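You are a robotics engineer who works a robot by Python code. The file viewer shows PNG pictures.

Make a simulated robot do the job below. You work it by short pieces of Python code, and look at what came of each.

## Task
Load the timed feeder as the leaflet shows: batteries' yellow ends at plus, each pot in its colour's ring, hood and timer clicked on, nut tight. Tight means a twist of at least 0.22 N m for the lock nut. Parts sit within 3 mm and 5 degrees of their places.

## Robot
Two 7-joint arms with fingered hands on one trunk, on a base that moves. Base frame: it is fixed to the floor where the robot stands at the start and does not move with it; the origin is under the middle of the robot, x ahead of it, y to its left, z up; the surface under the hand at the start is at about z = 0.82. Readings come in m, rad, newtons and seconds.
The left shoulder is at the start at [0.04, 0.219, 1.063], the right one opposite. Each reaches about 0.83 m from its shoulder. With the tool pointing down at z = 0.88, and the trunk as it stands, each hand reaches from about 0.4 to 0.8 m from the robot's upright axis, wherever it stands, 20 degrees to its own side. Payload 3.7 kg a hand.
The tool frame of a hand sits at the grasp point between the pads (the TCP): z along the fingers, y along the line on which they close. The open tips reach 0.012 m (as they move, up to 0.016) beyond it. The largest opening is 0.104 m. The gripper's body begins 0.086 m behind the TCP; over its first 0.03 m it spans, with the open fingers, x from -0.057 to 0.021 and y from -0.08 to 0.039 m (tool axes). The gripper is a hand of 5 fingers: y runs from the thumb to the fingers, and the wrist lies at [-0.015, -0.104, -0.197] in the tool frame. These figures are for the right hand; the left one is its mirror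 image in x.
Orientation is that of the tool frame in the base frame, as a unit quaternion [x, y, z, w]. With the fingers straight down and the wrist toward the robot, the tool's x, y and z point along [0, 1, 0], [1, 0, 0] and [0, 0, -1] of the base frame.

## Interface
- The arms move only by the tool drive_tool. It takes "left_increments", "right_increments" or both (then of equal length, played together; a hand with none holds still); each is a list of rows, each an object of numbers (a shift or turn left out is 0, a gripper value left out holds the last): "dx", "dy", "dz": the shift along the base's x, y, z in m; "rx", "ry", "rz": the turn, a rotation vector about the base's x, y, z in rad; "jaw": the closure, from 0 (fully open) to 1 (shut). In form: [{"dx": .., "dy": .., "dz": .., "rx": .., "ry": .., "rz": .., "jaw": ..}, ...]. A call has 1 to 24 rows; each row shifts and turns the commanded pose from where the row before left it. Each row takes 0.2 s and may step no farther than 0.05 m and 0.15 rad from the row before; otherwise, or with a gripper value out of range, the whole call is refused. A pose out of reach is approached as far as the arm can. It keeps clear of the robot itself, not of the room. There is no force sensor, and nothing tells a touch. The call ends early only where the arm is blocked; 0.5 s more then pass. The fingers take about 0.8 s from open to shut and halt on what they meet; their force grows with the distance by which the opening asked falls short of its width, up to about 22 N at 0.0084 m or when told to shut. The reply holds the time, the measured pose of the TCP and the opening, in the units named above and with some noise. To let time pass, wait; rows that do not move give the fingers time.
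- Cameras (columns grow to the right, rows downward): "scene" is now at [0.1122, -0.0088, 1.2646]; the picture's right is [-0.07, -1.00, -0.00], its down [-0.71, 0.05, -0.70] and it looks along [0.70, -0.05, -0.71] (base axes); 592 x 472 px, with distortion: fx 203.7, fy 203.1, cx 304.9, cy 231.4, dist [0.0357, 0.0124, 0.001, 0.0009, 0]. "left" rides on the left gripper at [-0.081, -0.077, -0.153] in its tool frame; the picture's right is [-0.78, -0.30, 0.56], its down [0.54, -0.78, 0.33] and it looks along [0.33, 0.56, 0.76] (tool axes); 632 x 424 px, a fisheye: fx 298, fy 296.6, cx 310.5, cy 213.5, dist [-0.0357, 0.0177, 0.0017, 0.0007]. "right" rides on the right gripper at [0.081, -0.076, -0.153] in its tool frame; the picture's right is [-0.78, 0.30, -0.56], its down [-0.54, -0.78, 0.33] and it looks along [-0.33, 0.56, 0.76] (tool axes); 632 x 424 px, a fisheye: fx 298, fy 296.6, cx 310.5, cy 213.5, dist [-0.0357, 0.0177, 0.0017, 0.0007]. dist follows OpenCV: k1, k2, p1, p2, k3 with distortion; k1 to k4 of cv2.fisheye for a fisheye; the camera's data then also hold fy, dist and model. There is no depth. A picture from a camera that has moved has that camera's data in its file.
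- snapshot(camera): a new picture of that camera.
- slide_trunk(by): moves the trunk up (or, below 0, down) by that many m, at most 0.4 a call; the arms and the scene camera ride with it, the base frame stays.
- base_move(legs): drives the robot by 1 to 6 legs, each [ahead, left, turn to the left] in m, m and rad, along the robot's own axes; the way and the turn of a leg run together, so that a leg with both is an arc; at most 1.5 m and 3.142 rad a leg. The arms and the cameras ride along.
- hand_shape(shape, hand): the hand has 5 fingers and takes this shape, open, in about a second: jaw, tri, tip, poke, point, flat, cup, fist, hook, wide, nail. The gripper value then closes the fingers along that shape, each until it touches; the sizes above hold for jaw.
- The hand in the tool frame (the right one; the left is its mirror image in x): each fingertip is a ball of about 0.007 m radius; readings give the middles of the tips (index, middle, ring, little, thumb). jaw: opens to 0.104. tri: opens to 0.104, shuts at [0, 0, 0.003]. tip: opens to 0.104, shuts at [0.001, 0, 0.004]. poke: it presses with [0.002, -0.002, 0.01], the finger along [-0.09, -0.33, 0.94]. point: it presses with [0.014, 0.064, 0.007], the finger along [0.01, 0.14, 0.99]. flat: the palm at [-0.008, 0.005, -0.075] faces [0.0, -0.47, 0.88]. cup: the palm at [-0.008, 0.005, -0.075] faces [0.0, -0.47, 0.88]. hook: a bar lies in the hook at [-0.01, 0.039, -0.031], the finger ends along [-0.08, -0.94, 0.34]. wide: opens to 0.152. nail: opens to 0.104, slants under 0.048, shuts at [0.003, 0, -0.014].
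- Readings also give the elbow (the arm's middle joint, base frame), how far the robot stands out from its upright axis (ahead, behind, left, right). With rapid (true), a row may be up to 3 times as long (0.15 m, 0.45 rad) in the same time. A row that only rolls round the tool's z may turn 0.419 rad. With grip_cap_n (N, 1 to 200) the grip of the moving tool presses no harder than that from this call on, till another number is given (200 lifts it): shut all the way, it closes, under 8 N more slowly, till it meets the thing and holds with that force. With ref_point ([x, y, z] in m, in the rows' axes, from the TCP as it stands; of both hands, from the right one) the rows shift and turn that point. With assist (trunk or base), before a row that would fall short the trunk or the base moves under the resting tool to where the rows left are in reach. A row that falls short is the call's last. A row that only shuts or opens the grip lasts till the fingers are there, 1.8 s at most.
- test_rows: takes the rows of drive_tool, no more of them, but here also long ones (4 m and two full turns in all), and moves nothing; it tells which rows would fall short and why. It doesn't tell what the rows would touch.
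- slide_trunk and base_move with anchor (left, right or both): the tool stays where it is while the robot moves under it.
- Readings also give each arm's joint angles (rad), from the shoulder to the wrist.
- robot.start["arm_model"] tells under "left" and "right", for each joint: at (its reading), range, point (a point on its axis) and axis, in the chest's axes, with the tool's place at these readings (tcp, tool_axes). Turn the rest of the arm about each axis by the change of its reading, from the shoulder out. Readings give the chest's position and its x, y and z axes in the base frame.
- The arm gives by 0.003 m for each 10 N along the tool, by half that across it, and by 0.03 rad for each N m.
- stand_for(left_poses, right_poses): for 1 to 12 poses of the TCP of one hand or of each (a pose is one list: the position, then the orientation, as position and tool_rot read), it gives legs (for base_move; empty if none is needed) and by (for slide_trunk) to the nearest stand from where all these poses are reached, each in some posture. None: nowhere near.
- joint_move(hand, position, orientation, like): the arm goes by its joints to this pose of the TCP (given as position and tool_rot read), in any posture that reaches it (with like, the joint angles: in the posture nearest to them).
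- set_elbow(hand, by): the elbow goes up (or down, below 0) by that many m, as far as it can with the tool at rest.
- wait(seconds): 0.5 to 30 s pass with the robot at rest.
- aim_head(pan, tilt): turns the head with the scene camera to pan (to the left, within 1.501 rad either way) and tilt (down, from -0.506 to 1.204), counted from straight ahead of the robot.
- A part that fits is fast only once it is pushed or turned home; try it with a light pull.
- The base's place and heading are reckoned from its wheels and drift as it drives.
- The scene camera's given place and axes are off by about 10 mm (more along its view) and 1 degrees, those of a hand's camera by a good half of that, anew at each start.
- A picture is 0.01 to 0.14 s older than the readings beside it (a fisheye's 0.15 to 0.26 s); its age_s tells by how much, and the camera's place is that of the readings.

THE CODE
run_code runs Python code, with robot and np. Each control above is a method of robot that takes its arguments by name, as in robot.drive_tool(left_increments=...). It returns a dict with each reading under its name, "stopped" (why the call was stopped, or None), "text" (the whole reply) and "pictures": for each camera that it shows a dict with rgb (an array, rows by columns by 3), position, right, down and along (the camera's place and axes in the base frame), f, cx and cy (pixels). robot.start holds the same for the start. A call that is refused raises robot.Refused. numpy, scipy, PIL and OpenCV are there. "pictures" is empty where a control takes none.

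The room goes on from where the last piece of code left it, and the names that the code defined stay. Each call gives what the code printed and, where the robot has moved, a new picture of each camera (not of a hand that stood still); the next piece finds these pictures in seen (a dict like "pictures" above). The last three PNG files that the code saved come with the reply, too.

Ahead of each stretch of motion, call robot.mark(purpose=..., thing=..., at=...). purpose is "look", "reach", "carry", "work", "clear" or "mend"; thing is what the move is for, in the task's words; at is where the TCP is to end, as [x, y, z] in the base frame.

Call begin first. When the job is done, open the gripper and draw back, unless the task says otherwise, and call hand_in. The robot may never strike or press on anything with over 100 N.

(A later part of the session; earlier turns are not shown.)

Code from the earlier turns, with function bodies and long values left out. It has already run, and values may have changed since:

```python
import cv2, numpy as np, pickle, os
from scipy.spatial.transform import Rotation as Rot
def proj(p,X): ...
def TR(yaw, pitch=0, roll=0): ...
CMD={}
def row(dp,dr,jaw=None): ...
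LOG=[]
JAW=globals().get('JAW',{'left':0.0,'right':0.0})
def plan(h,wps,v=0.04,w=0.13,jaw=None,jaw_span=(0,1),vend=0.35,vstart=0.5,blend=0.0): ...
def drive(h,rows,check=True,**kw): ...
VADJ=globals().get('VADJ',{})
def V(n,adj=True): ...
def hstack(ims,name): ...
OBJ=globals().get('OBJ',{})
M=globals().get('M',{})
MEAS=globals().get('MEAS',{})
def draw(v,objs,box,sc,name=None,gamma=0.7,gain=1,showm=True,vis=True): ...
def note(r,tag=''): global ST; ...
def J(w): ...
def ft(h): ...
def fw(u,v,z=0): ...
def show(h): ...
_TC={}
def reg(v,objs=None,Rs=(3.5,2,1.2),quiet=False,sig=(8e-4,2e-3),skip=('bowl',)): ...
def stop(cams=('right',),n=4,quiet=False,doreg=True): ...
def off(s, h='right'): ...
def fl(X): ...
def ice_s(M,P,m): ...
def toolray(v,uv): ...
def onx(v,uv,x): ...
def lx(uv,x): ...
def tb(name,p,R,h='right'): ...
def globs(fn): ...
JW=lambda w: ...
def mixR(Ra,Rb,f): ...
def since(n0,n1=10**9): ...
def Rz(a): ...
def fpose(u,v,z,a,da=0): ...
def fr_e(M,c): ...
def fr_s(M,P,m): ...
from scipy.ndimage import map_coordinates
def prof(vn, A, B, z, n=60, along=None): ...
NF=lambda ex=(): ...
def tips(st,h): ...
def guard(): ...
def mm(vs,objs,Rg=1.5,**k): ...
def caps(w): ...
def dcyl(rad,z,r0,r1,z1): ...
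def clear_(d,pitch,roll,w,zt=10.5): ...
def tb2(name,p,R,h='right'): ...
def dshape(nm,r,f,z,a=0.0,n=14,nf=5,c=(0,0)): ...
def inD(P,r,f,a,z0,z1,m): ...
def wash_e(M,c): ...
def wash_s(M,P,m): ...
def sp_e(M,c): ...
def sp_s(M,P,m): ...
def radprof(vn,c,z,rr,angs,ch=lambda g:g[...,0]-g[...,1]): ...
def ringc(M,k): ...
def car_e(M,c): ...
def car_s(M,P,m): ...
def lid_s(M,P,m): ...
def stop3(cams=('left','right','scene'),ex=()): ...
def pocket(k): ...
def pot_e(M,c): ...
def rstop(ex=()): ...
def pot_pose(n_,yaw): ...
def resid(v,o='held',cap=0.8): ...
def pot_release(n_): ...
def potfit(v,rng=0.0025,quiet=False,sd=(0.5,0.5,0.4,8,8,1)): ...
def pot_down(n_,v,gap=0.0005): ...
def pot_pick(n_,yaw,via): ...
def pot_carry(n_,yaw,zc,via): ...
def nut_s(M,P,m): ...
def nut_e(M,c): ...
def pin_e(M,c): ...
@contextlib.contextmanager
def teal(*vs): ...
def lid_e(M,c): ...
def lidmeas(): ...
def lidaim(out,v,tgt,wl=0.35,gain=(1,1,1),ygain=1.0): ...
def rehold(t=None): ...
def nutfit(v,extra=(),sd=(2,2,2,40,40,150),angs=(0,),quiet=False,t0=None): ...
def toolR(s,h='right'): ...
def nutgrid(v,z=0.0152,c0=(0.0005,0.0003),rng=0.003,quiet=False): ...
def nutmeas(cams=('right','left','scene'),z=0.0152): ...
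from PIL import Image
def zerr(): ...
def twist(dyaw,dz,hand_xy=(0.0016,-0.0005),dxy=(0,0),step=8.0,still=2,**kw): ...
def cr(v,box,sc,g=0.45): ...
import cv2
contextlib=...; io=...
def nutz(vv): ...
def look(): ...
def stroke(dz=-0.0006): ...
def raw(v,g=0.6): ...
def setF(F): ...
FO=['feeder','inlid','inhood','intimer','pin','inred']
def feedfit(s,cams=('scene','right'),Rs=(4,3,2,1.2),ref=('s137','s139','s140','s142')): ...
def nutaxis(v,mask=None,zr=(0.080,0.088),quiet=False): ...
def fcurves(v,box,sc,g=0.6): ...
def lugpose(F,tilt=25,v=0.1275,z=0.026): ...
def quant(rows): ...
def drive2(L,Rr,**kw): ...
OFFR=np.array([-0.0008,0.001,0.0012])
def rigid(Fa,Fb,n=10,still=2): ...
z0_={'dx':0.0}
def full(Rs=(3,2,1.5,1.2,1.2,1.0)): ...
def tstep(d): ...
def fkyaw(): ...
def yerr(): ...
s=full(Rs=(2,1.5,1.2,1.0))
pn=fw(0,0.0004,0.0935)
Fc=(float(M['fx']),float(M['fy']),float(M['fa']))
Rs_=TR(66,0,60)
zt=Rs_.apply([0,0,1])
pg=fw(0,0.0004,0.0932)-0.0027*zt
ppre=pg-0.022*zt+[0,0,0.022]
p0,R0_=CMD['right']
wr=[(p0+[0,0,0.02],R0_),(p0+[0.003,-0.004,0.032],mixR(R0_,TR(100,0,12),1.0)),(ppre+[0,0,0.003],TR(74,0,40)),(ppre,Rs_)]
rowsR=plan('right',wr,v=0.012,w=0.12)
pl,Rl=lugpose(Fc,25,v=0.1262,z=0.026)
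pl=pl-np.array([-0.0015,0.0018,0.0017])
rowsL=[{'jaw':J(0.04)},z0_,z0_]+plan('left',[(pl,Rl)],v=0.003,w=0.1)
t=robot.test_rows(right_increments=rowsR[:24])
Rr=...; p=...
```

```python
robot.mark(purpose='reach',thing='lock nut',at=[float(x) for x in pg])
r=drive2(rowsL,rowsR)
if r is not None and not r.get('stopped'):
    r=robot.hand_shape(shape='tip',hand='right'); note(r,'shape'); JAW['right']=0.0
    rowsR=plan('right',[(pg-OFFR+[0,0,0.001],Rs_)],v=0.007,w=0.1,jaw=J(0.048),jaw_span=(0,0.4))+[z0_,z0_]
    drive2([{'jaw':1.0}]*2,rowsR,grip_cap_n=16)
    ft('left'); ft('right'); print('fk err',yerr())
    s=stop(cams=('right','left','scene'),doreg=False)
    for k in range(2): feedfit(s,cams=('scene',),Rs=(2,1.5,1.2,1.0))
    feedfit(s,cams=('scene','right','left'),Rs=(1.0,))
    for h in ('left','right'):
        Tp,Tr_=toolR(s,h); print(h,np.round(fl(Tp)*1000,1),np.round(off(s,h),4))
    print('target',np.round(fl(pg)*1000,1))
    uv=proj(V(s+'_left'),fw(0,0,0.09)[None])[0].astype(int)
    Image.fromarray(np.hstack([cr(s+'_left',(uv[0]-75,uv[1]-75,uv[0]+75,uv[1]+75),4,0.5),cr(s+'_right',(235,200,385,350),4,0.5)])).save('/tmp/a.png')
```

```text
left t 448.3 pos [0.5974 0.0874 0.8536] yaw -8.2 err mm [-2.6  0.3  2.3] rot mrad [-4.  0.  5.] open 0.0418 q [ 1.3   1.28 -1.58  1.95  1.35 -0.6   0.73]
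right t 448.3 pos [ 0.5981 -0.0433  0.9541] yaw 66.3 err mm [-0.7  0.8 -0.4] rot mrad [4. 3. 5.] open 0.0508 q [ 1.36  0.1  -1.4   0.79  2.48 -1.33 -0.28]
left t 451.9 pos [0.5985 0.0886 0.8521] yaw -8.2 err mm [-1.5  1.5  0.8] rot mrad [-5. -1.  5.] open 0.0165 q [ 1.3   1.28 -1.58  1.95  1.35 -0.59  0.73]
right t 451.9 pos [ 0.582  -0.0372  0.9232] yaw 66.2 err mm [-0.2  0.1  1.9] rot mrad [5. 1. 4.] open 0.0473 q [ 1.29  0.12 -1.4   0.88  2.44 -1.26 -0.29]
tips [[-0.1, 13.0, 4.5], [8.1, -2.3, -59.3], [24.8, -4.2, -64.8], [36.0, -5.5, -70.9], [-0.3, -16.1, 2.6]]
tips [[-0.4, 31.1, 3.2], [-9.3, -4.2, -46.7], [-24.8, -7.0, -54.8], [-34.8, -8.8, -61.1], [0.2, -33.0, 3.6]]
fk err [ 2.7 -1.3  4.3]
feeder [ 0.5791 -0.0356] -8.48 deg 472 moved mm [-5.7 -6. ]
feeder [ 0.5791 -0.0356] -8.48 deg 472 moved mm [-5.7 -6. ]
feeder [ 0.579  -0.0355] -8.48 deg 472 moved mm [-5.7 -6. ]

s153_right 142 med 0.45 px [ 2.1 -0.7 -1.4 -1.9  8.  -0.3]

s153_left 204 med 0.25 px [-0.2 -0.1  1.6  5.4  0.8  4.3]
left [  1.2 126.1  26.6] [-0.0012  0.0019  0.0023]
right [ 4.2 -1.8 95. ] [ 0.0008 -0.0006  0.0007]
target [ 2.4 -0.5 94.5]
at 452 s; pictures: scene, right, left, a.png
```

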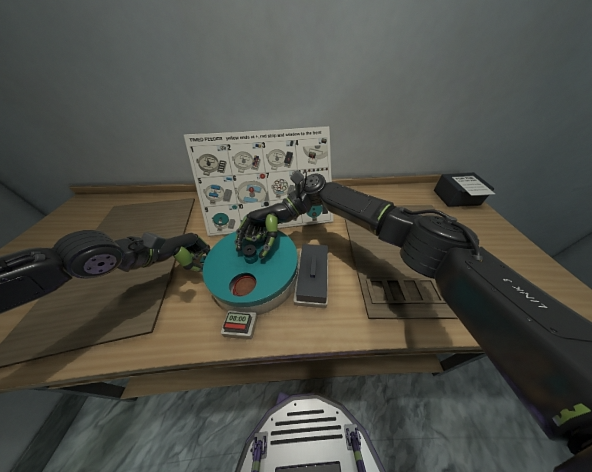

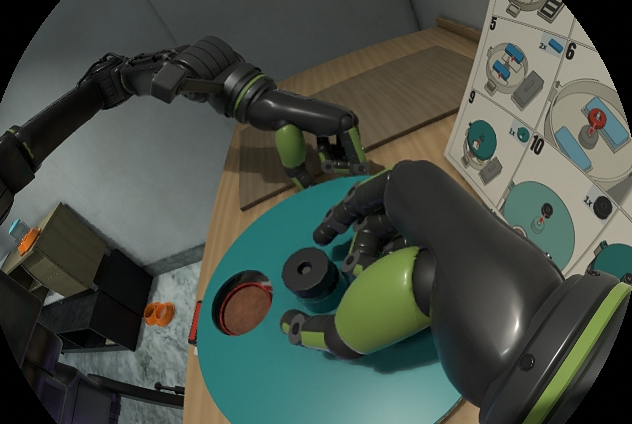

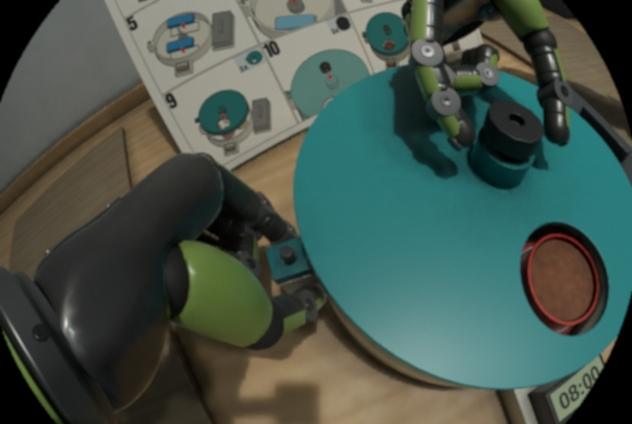

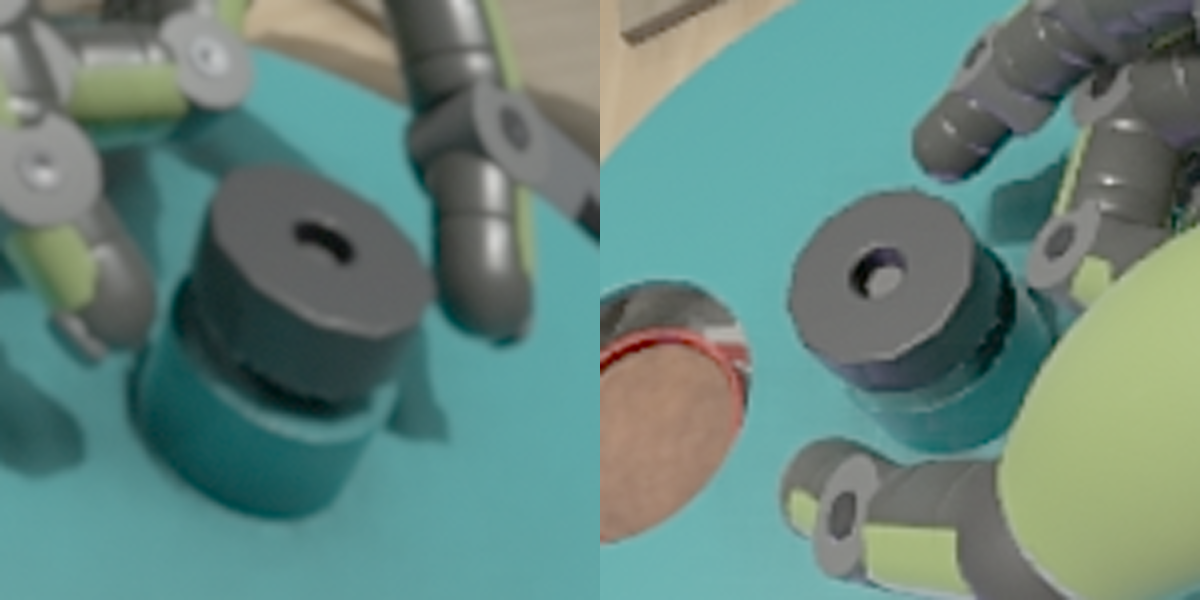

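```python
NUT={'z':0.0832,'a':np.radians(27)}
OBJ['innut']=dict(pose=lambda M,v:(fw(-0.0001,0.0005,NUT['z']),Rz(M['fa']+NUT['a'])),edges=nut_e,solid=nut_s,views=lambda v:True)
def tipsW(s,h='right',idx=(0,4)):
    Tp,Tr_=toolR(s,h); return [Tp+Tr_.apply(np.array(ST[h+'_fingertips'][i])) for i in idx]
def nutview(s):
    for c in ('left','right'): MEAS[s+'_'+c]=[]
    pL=V(s+'_left'); uv=proj(pL,fw(0,0,0.09)[None])[0].astype(int); box=(uv[0]-65,uv[1]-60,uv[0]+65,uv[1]+60)
    a=np.array(draw(s+'_left',['innut','inlid'],box,5,gamma=0.5)).copy()
    for X in tipsW(s):
        u=(proj(pL,X[None])[0]-np.array(box[:2])+0.5)*5; rr=0.007/np.linalg.norm(X-pL['position'])*298*5
        cv2.circle(a,(int(u[0]),int(u[1])),int(rr),(255,255,0),1)
    pR=V(s+'_right'); box=(245,215,375,335)
    b=np.array(draw(s+'_right',['innut','inlid'],box,5,gamma=0.5)).copy()
    for X in tipsW(s):
        u=(proj(pR,X[None])[0]-np.array(box[:2])+0.5)*5; rr=0.007/np.linalg.norm(X-pR['position'])*298*5
        cv2.circle(b,(int(u[0]),int(u[1])),int(rr),(255,255,0),1)
    hstack([a,b],'/tmp/a.png')
    Tp,Tr_=toolR(s); print('nut ring centre in tool',np.round(Tr_.inv().apply(fw(-0.0001,0.0005,NUT['z']+0.00985)-Tp)*1000,1),'tips',np.round([fl(x)*1000 for x in tipsW(s)],1).tolist())
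reg(s+'_right',objs=FO+['innut']); reg(s+'_left',objs=FO+['innut'])
nutview(s)
```

```text
s153_right 218 med 0.41 px [ 2.6 -1.8 -3.4  4.1 10.4 -4.6]

s153_left 230 med 0.29 px [-1.6  0.5  0.5  1.5 -2.8  7.7]
nut ring centre in tool [2.1 0.8 5. ] tips [[10.7, 29.0, 91.9], [-7.1, -32.6, 92.0]]
at 452 s; pictures: a.png
```

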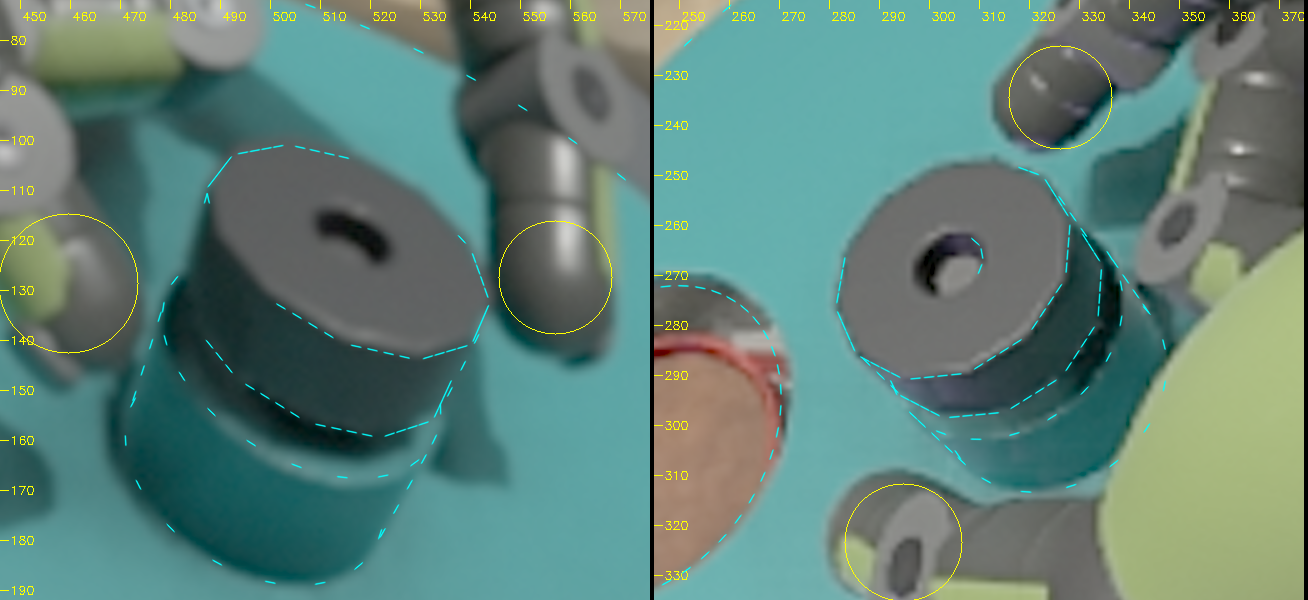

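```python
d=CMD['right'][1].apply([0.0016,0.0012,0.0010])
drive('right',quant([row(d,[0,0,0],J(0.04)),{'jaw':1.0},{'jaw':1.0},z0_]),grip_cap_n=16)
ft('right'); print('fk err',yerr())
def side():
    s=stop(cams=('right','left','scene'),doreg=False)
    with contextlib.redirect_stdout(io.StringIO()):
        feedfit(s,cams=('scene',),Rs=(2,1.5,1.2,1.0))
    feedfit(s,cams=('scene',),Rs=(1.0,))
    VADJ[s+'_right']=VADJ['s153_right'].copy(); VADJ[s+'_left']=VADJ['s153_left'].copy(); _TC.clear()
    reg(s+'_right',objs=FO+['innut']); reg(s+'_left',objs=FO+['innut'])
    nutview(s); return s
s=side(); sA=s
```

```text
right t 454.1 pos [ 0.5806 -0.0344  0.9214] yaw 66.1 err mm [-0.6  1.1 -0.8] rot mrad [1. 1. 2.] open 0.025 q [ 1.29  0.12 -1.4   0.88  2.44 -1.25 -0.28]
tips [[1.6, 17.1, 4.4], [-8.8, -3.5, -55.0], [-24.8, -6.7, -62.1], [-35.5, -7.1, -67.9], [0.7, -22.1, 2.5]]
fk err [ 1.2 -0.7  2.4]
feeder [ 0.5791 -0.0358] -8.49 deg 464 moved mm [-5.7 -6.3]

s154_right 204 med 0.37 px [ 0.7 -2.2  0.5  1.5 -3.9  2.1]

s154_left 251 med 0.31 px [-2.   0.7  0.3  0.2 -4.2  6.2]
nut ring centre in tool [-0.1 -0.3  3.5] tips [[2.9, 17.7, 94.2], [-5.4, -20.7, 94.2]]
at 454 s; pictures: scene, right, a.png
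```

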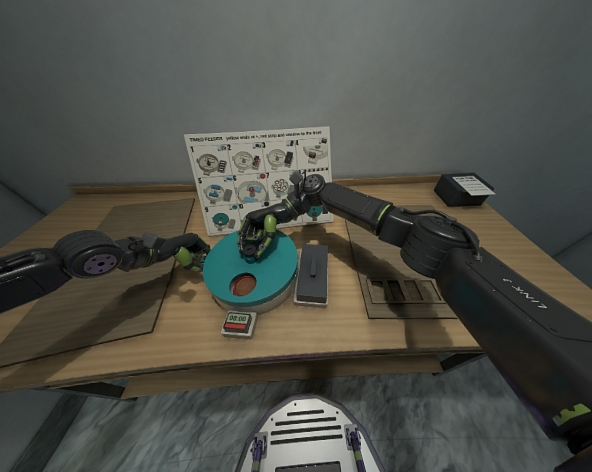

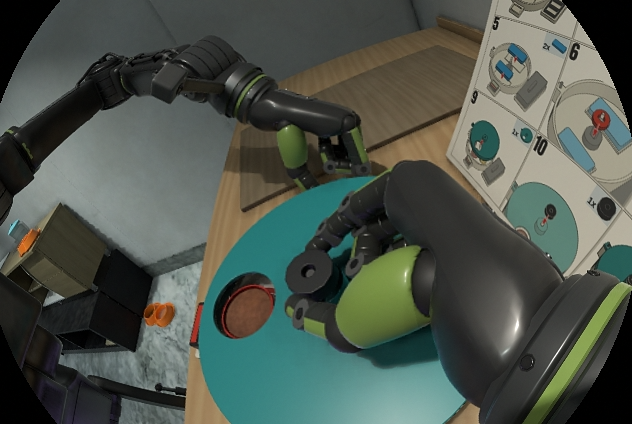

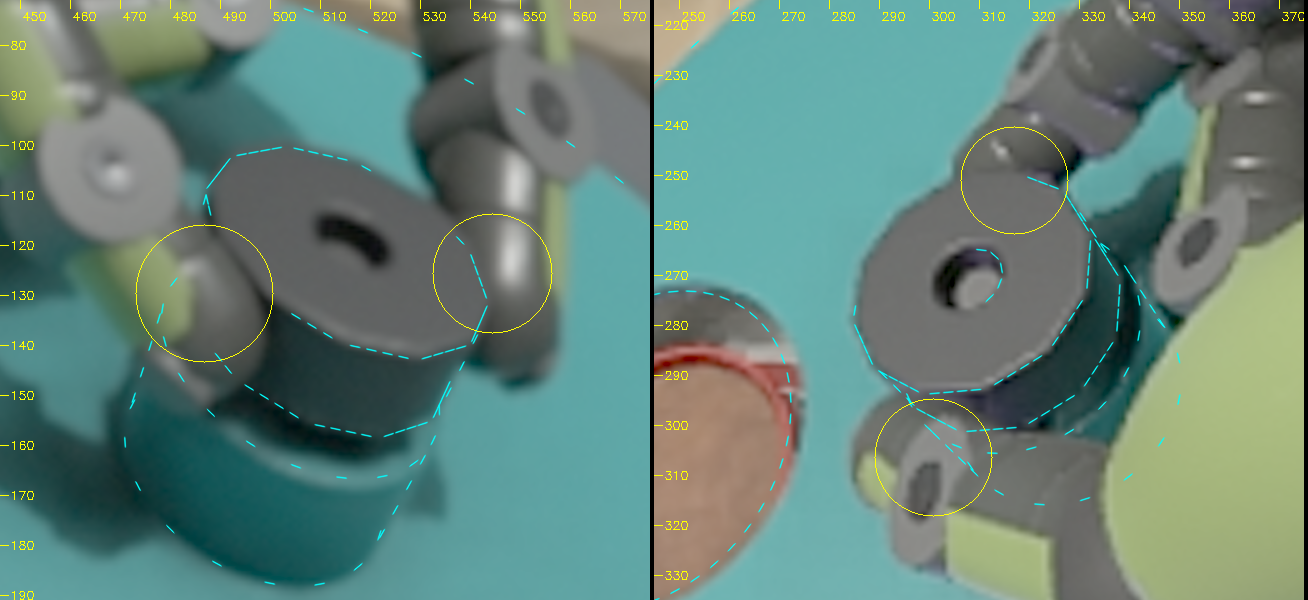

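```python
robot.mark(purpose='work',thing='lock nut',at=[float(x) for x in CMD['right'][0]])
def stw(d,c=(0,-0.0003,0.0035),n=None):
    p,Rr=CMD['right']; ax=p+Rr.apply(c); n=n or max(1,int(np.ceil(abs(d)/4))); rows=[]; prev=p.copy()
    for i in range(1,n+1):
        Ri=Rot.from_euler('z',np.radians(d*i/n))*Rr; pi=ax-Ri.apply(c); rows.append(row(pi-prev,[0,0,np.radians(d/n)])); prev=pi
    drive('right',quant(rows)+[z0_]); ft('right'); print('fk err',yerr())
def angs(s):
    for c in ('left','right'): nutaxis(s+'_'+c,zr=(0.082,0.085))
angs(sA)
stw(-8)
s=side(); angs(s)
```

```text
s154_left knob off [-0.9  1.6] nut bottom 84.8 angle 25.5 lat 0.3 score 1.07
s154_right knob off [0. 2.] nut bottom 82.2 angle 25.5 lat -0.6 score 1.27
right t 455.2 pos [ 0.579  -0.0347  0.9225] yaw 58.4 err mm [-2.   1.2  0.3] rot mrad [-3. -4.  7.] open 0.0252 q [ 1.27  0.24 -1.41  1.1   2.4  -1.05 -0.15]
tips [[2.1, 19.6, 3.9], [-9.1, -2.7, -58.9], [-25.1, -5.5, -65.1], [-37.1, -5.1, -70.6], [-1.8, -21.0, 2.6]]
fk err [-4.1 -3.3  4.4]
feeder [ 0.579  -0.0358] -8.49 deg 461 moved mm [-5.7 -6.2]

s155_right 226 med 0.31 px [ 1.9 -3.2 -0.1  5.5  0.6  2.4]

s155_left 248 med 0.30 px [-1.7  0.8  0.3  0.5 -3.   6.2]
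nut ring centre in tool [-1.2  0.8  3.6] tips [[5.5, 18.6, 95.8], [-7.5, -20.0, 92.9]]
s155_left knob off [-0.9  1.5] nut bottom 84.4 angle 0.0 lat -0.3 score 1.02
s155_right knob off [0.3 2. ] nut bottom 82.2 angle 24.0 lat -0.6 score 1.20
at 455 s; pictures: scene, right, a.png
```

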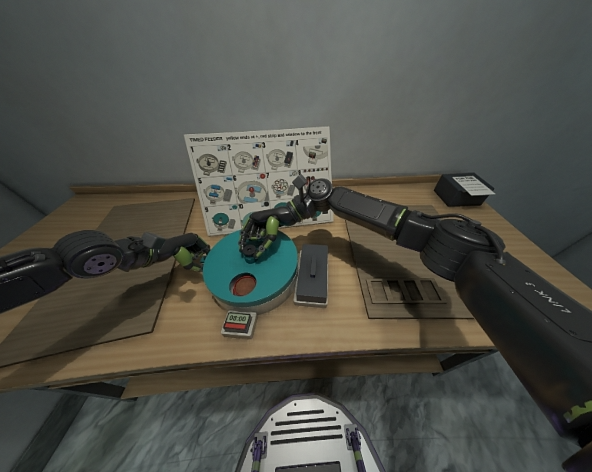

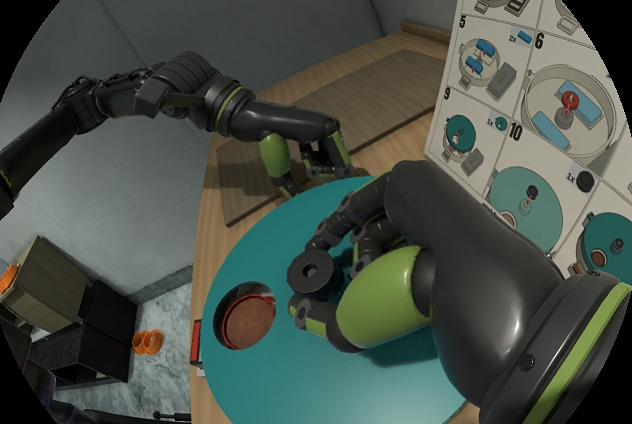

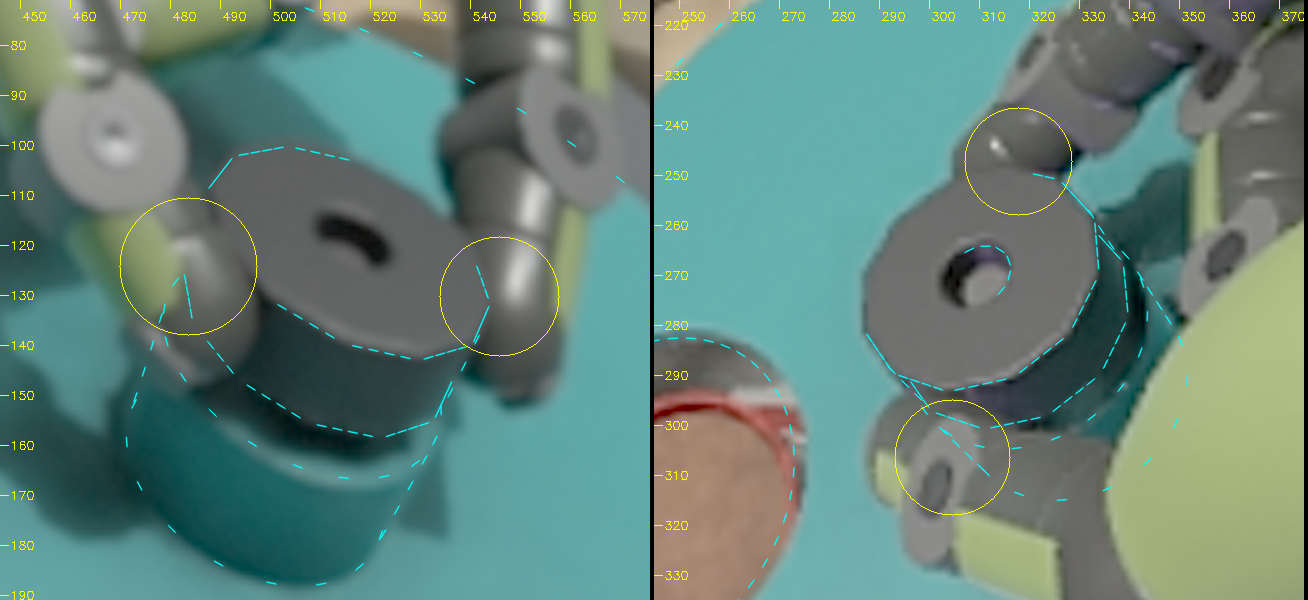

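```python
def unwrap(v,rr=0.0155,z0=0.0885,z1=0.098,a0=None,n=720):
    p=V(v); cam=fl(p['position']); ac=np.degrees(np.arctan2(cam[1],cam[0])) if a0 is None else a0
    A=np.radians(ac+np.linspace(-75,75,301)); Z=np.linspace(z1+0.003,z0-0.008,60)
    X=np.array([[fw(rr*np.cos(a),rr*np.sin(a)+0.0005,z) for a in A] for z in Z]).reshape(-1,3)
    u=proj(p,X); g=p['rgb'].astype(float).mean(2)
    return map_coordinates(g,[u[:,1],u[:,0]],order=3).reshape(len(Z),len(A)),ac
ims=[]
for x in ('s153','s154','s155'):
    g,ac=unwrap(x+'_left',a0=130); lo,hi=np.percentile(g[20:36,100:250],[1,99]); print(lo,hi)
    ims.append(cv2.resize((np.clip((g-lo*0.8)/(hi*1.1-lo*0.8),0,1)*255).astype(np.uint8),None,fx=4,fy=4,interpolation=cv2.INTER_CUBIC))
Image.fromarray(np.vstack(ims)).save('/tmp/a.png')
ims=[]
for x in ('s153','s154','s155'):
    im=V(x+'_left')['rgb'][90:175,475:560].astype(float); im=im/ (255 if im.max()>1.5 else 1)
    ims.append(cv2.resize((np.clip(im/0.22,0,1)**0.8*255).astype(np.uint8),None,fx=6,fy=6,interpolation=cv2.INTER_CUBIC))
Image.fromarray(np.hstack(ims)).save('/tmp/b.png')
```

```text
8.797412938125676 23.11466049458131
4.335038580365191 19.782931771009686
5.227422600449496 22.3412553063701
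at 455 s; pictures: a.png, b.png
```

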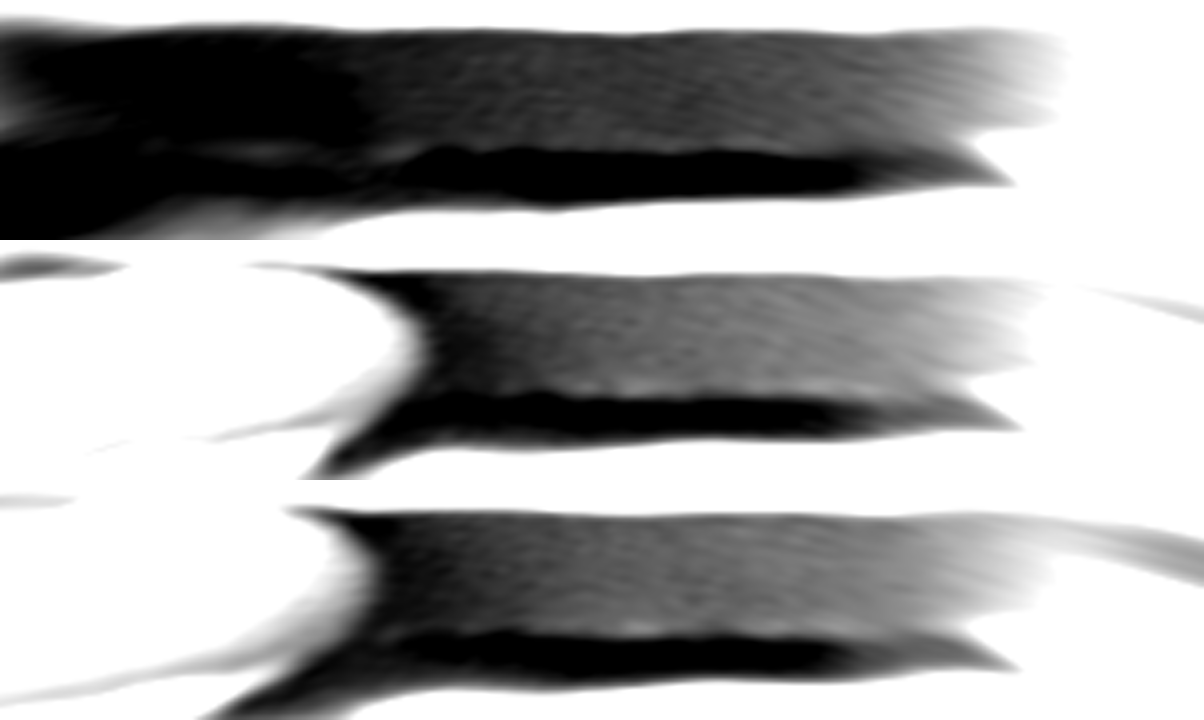

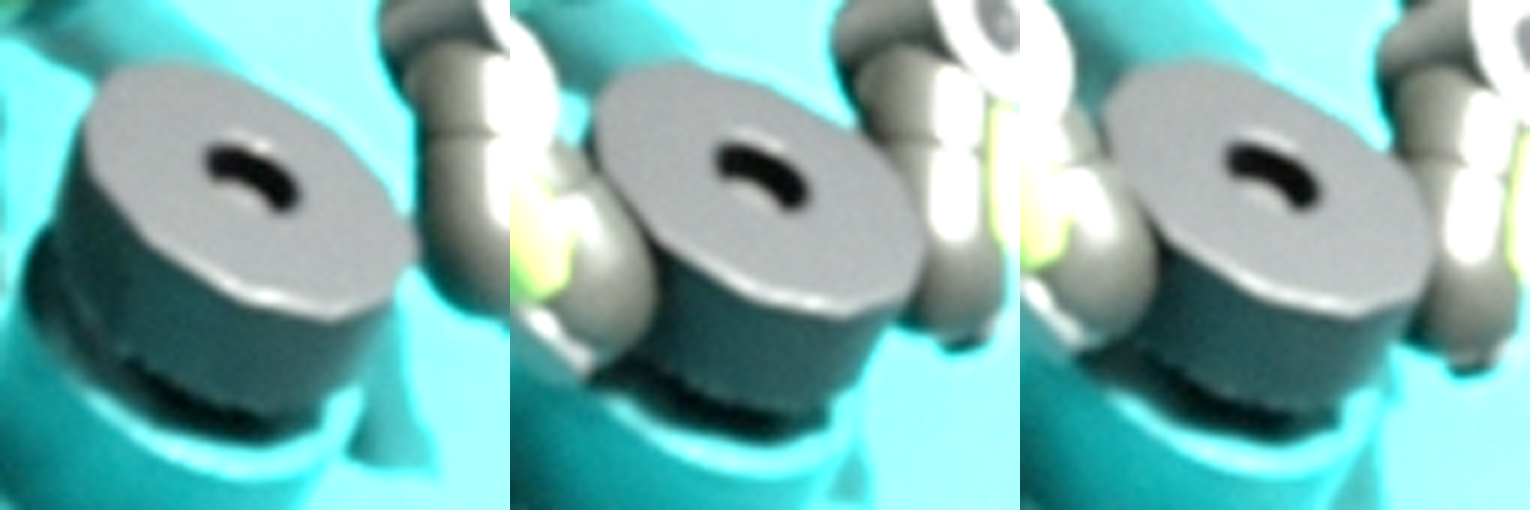

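```python
p,Rr=CMD['right']
def stw(d,c=(0,-0.0003,0.0035),n=None,**kw):
    p,Rr=CMD['right']; ax=p+Rr.apply(c); n=n or max(1,int(np.ceil(abs(d)/4))); rows=[]; prev=p.copy()
    for i in range(1,n+1):
        Ri=Rot.from_euler('z',np.radians(d*i/n))*Rr; pi=ax-Ri.apply(c); rows.append(row(pi-prev,[0,0,np.radians(d/n)],1.0)); prev=pi
    drive('right',quant(rows)+[z0_],**kw); ft('right'); print('fk err',yerr())
stw(-7,grip_cap_n=22)
s=side(); angs(s); ft('left'); show('left')
def strip(xs):
    ims=[]
    for x in xs:
        im=V(x+'_left')['rgb'][90:175,475:560].astype(float); im=im/ (255 if im.max()>1.5 else 1)
        ims.append(cv2.resize((np.clip(im/0.25,0,1)**0.8*255).astype(np.uint8),None,fx=6,fy=6,interpolation=cv2.INTER_CUBIC))
    Image.fromarray(np.hstack(ims)).save('/tmp/b.png')
strip(['s154','s155',s])
```

```text
right t 456.3 pos [ 0.5785 -0.0349  0.9235] yaw 51.7 err mm [-2.3  1.3  1.3] rot mrad [-4.  1. 12.] open 0.0234 q [ 1.26  0.32 -1.43  1.26  2.35 -0.88 -0.04]
tips [[0.6, 16.9, 4.3], [-9.1, -2.7, -58.9], [-24.9, -4.0, -65.0], [-37.1, -5.1, -70.6], [-1.1, -19.9, 2.3]]
fk err [-5.8  0.9  9.5]
feeder [ 0.5791 -0.0358] -8.48 deg 460 moved mm [-5.7 -6.2]

s156_right 233 med 0.32 px [ 0.3 -2.2 -0.2  1.3 -5.8  3.4]

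s156_left 228 med 0.30 px [-1.9  0.9  0.3 -0.2 -4.4  7.5]
nut ring centre in tool [-2.1  1.   2.9] tips [[5.5, 15.6, 94.7], [-10.4, -17.6, 94.2]]
s156_left knob off [-0.6  2. ] nut bottom 84.6 angle 28.5 lat 0.0 score 1.03
s156_right knob off [0.8 2. ] nut bottom 82.2 angle 22.5 lat -0.6 score 1.19
tips [[-1.5, 12.7, 4.1], [8.1, -2.3, -59.3], [24.8, -4.2, -64.8], [36.0, -5.5, -70.9], [-0.3, -16.1, 2.6]]
left t 456.3 pos [0.5983 0.0888 0.8521] yaw -8.2 err mm [-1.7  1.7  0.8] rot mrad [-5. -1.  5.] open 0.0164 q [ 1.3   1.27 -1.58  1.95  1.35 -0.59  0.73]
at 456 s; pictures: scene, right, a.png, b.png
```

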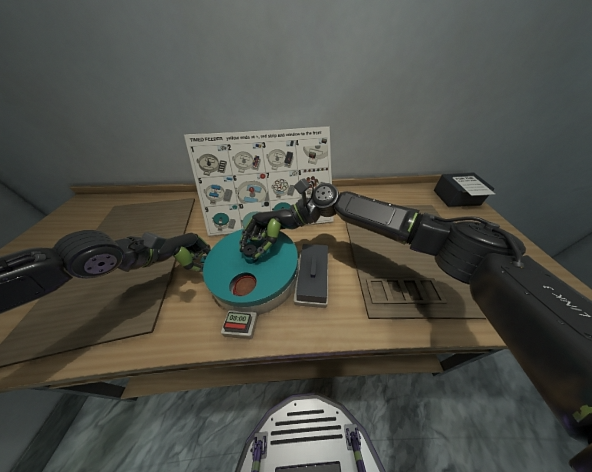

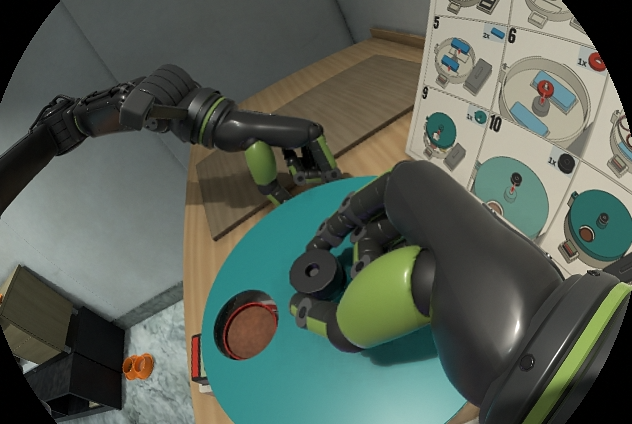

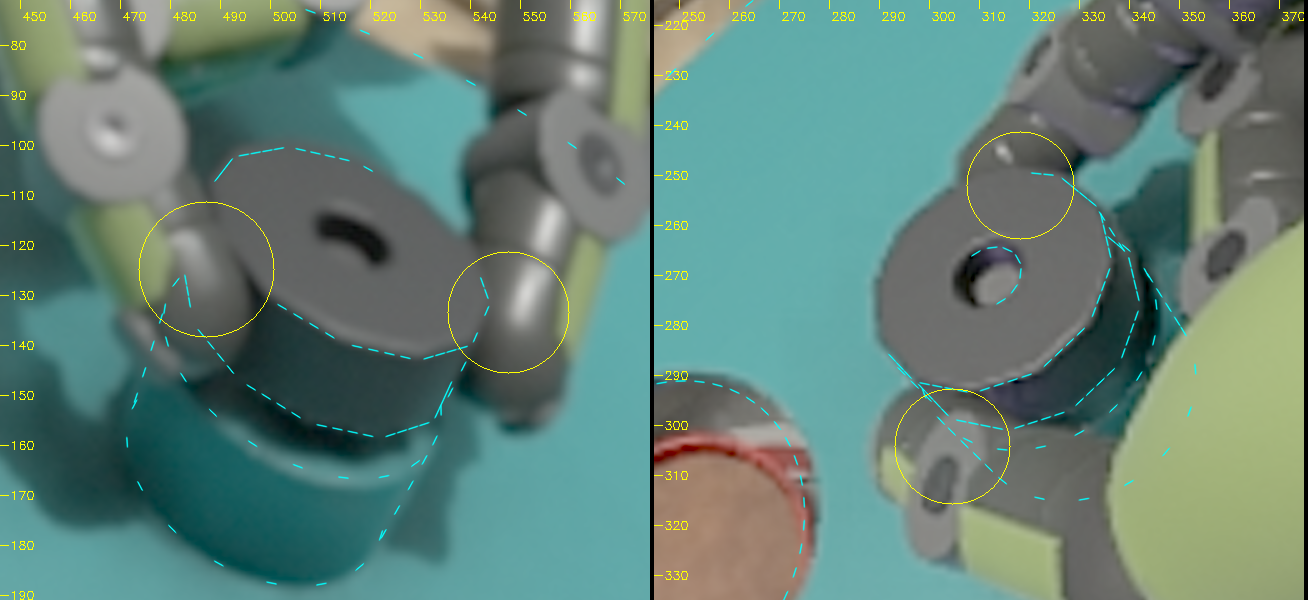

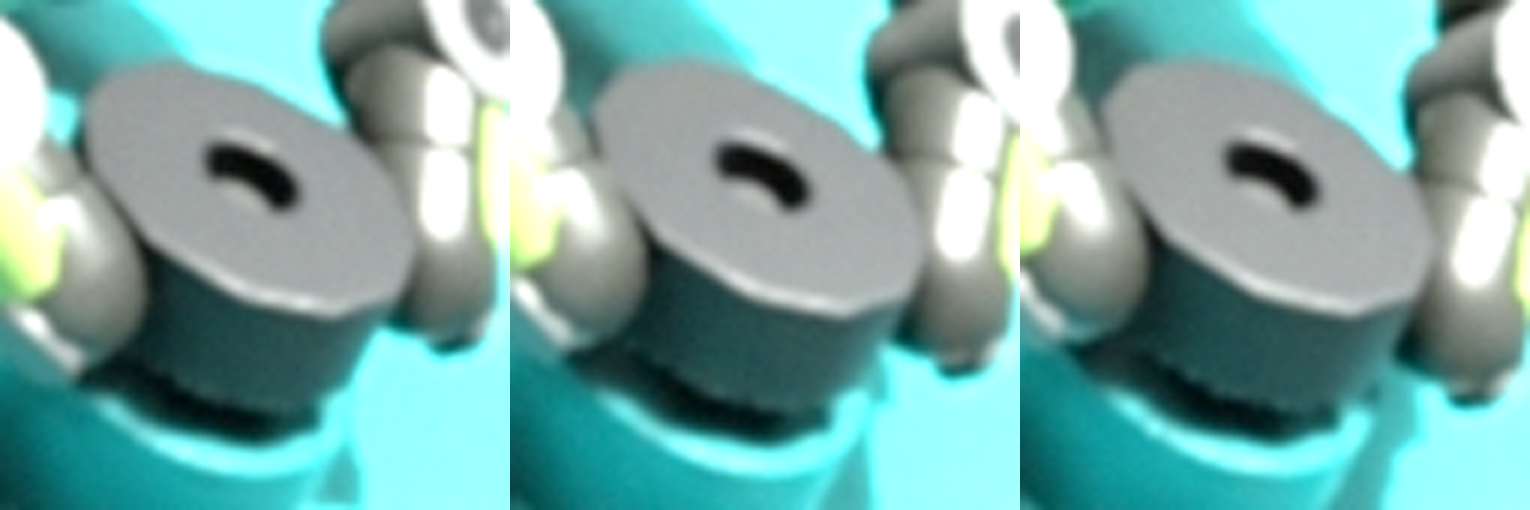

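```python
stw(-8,c=(-0.001,0.0003,0.0032),n=1,grip_cap_n=200)
s=side(); angs(s); sL=s; STL=dict(ST)
strip(['s154','s156',s])
```

```text
right t 457.1 pos [ 0.576  -0.0324  0.922 ] yaw 43.3 err mm [-4.6  4.  -0.2] rot mrad [ 5. -0.  6.] open 0.0221 q [ 1.27  0.4  -1.5   1.43  2.3  -0.65  0.09]
tips [[1.3, 16.9, 3.4], [-9.1, -2.7, -58.9], [-24.9, -4.0, -65.0], [-37.1, -5.1, -70.6], [1.6, -19.2, 1.8]]
fk err [ 1.7 -2.2  7.5]
feeder [ 0.5791 -0.0365] -8.42 deg 462 moved mm [-5.7 -7. ]

s157_right 219 med 0.37 px [ 0.3 -2.2 -1.3  2.5 -3.4  1.1]

s157_left 217 med 0.26 px [-1.9  0.5  0.1  0.6 -4.5  4.4]
nut ring centre in tool [-2.4  0.1 -1.9] tips [[5.2, 17.7, 93.7], [-16.1, -11.5, 94.5]]
s157_left knob off [-0.8  1.4] nut bottom 84.6 angle 27.0 lat -0.3 score 1.01
s157_right knob off [-0.5  2. ] nut bottom 82.0 angle 24.0 lat 0.6 score 1.18
at 457 s; pictures: scene, right, a.png, b.png
```

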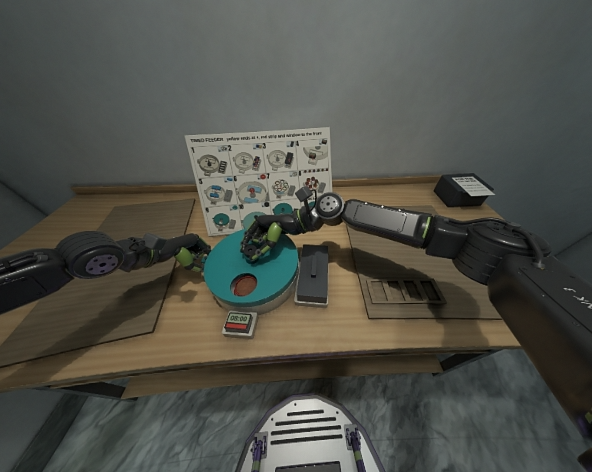

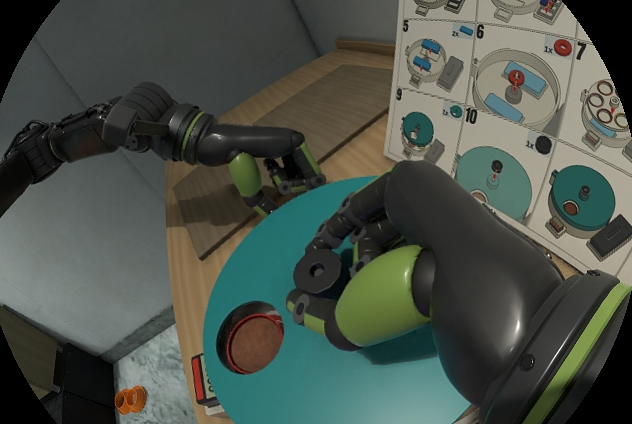

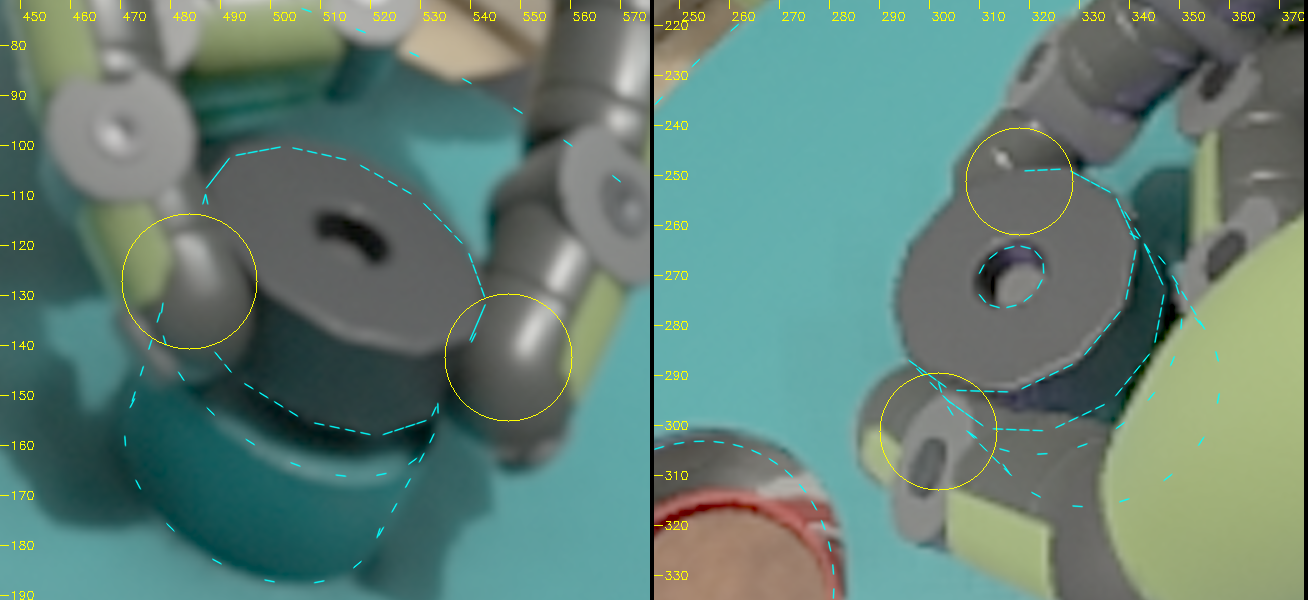

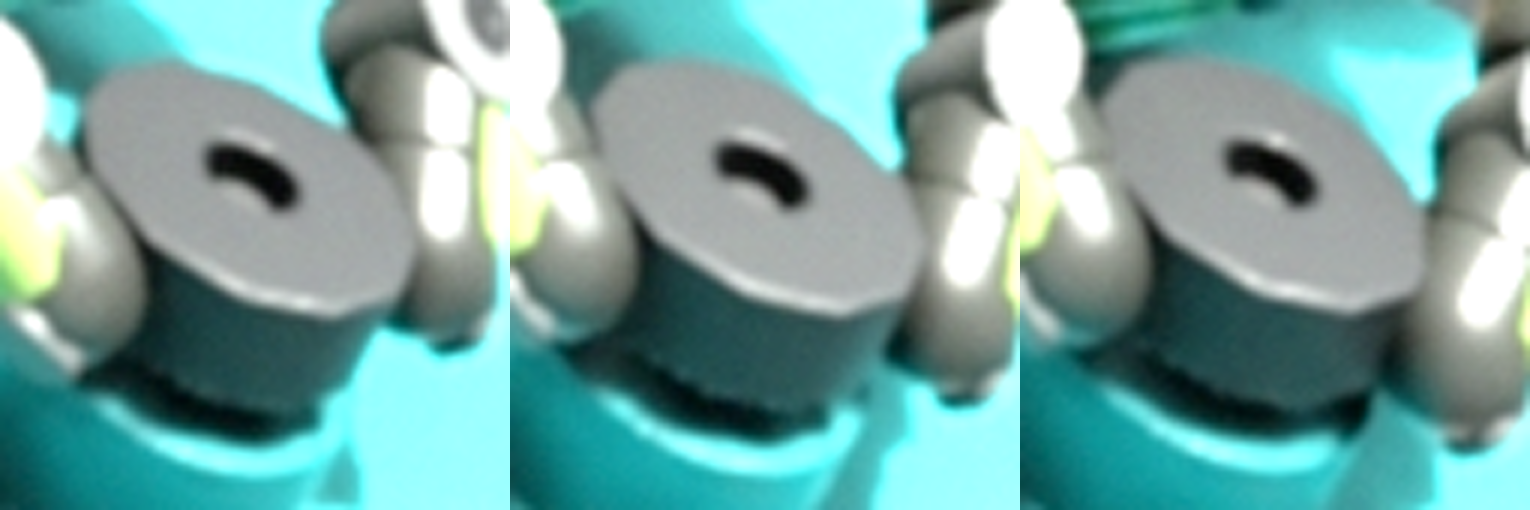

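```python
robot.mark(purpose='clear',thing='lock nut',at=[float(x) for x in CMD['right'][0]])
drive('right',[{'jaw':J(0.052)},z0_],check=False)
ft('right'); print('fk err',yerr())
s=side(); angs(s); sU=s
strip(['s154',sL,s])
for nm,d in (('loaded',STL),('free',ST)): print(nm,d['right_position'],d['right_tool_rot'],d['right_joint angles'],d['chest position'],d['chest axes'])
```

```text
right t 458.6 pos [ 0.5796 -0.0355  0.9236] yaw 42.8 err mm [-1.   0.9  1.4] rot mrad [-1. -0. -4.] open 0.0525 q [ 1.28  0.4  -1.5   1.43  2.3  -0.65  0.1 ]
tips [[0.0, 32.8, 4.3], [-8.9, -4.5, -46.8], [-25.1, -7.4, -56.2], [-37.3, -6.6, -62.5], [0.0, -34.3, 3.4]]
fk err [-1.  -2.7 -2.7]
feeder [ 0.5791 -0.0364] -8.39 deg 453 moved mm [-5.7 -6.8]

s158_right 276 med 0.32 px [ 0.9 -2.6 -1.5  3.9 -4.7  2.9]

s158_left 233 med 0.32 px [-1.8  0.7 -0.1 -0.5 -3.5  5.5]
nut ring centre in tool [-0.6 -0.1  3.9] tips [[20.0, 26.6, 93.6], [-21.3, -26.3, 93.6]]
s158_left knob off [-0.7  1.9] nut bottom 84.8 angle 27.0 lat 0.3 score 1.05
s158_right knob off [-0.2  0.2] nut bottom 83.8 angle 27.0 lat 0.3 score 1.38
loaded [0.576, -0.0324, 0.922] [0.342, 0.795, 0.2, -0.46] [1.272, 0.4, -1.496, 1.428, 2.297, -0.649, 0.094] [0.1279, -0.148, 1.1236] [[1.0, -0.0004, -0.0019], [0.0004, 1.0, -0.0023], [0.0019, 0.0023, 1.0]]
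free [0.5796, -0.0355, 0.9236] [0.347, 0.794, 0.2, -0.458] [1.278, 0.405, -1.497, 1.426, 2.295, -0.648, 0.101] [0.1295, -0.15, 1.1239] [[1.0, -0.0007, -0.0025], [0.0007, 1.0, -0.0013], [0.0025, 0.0013, 1.0]]
at 459 s; pictures: scene, right, a.png, b.png
```

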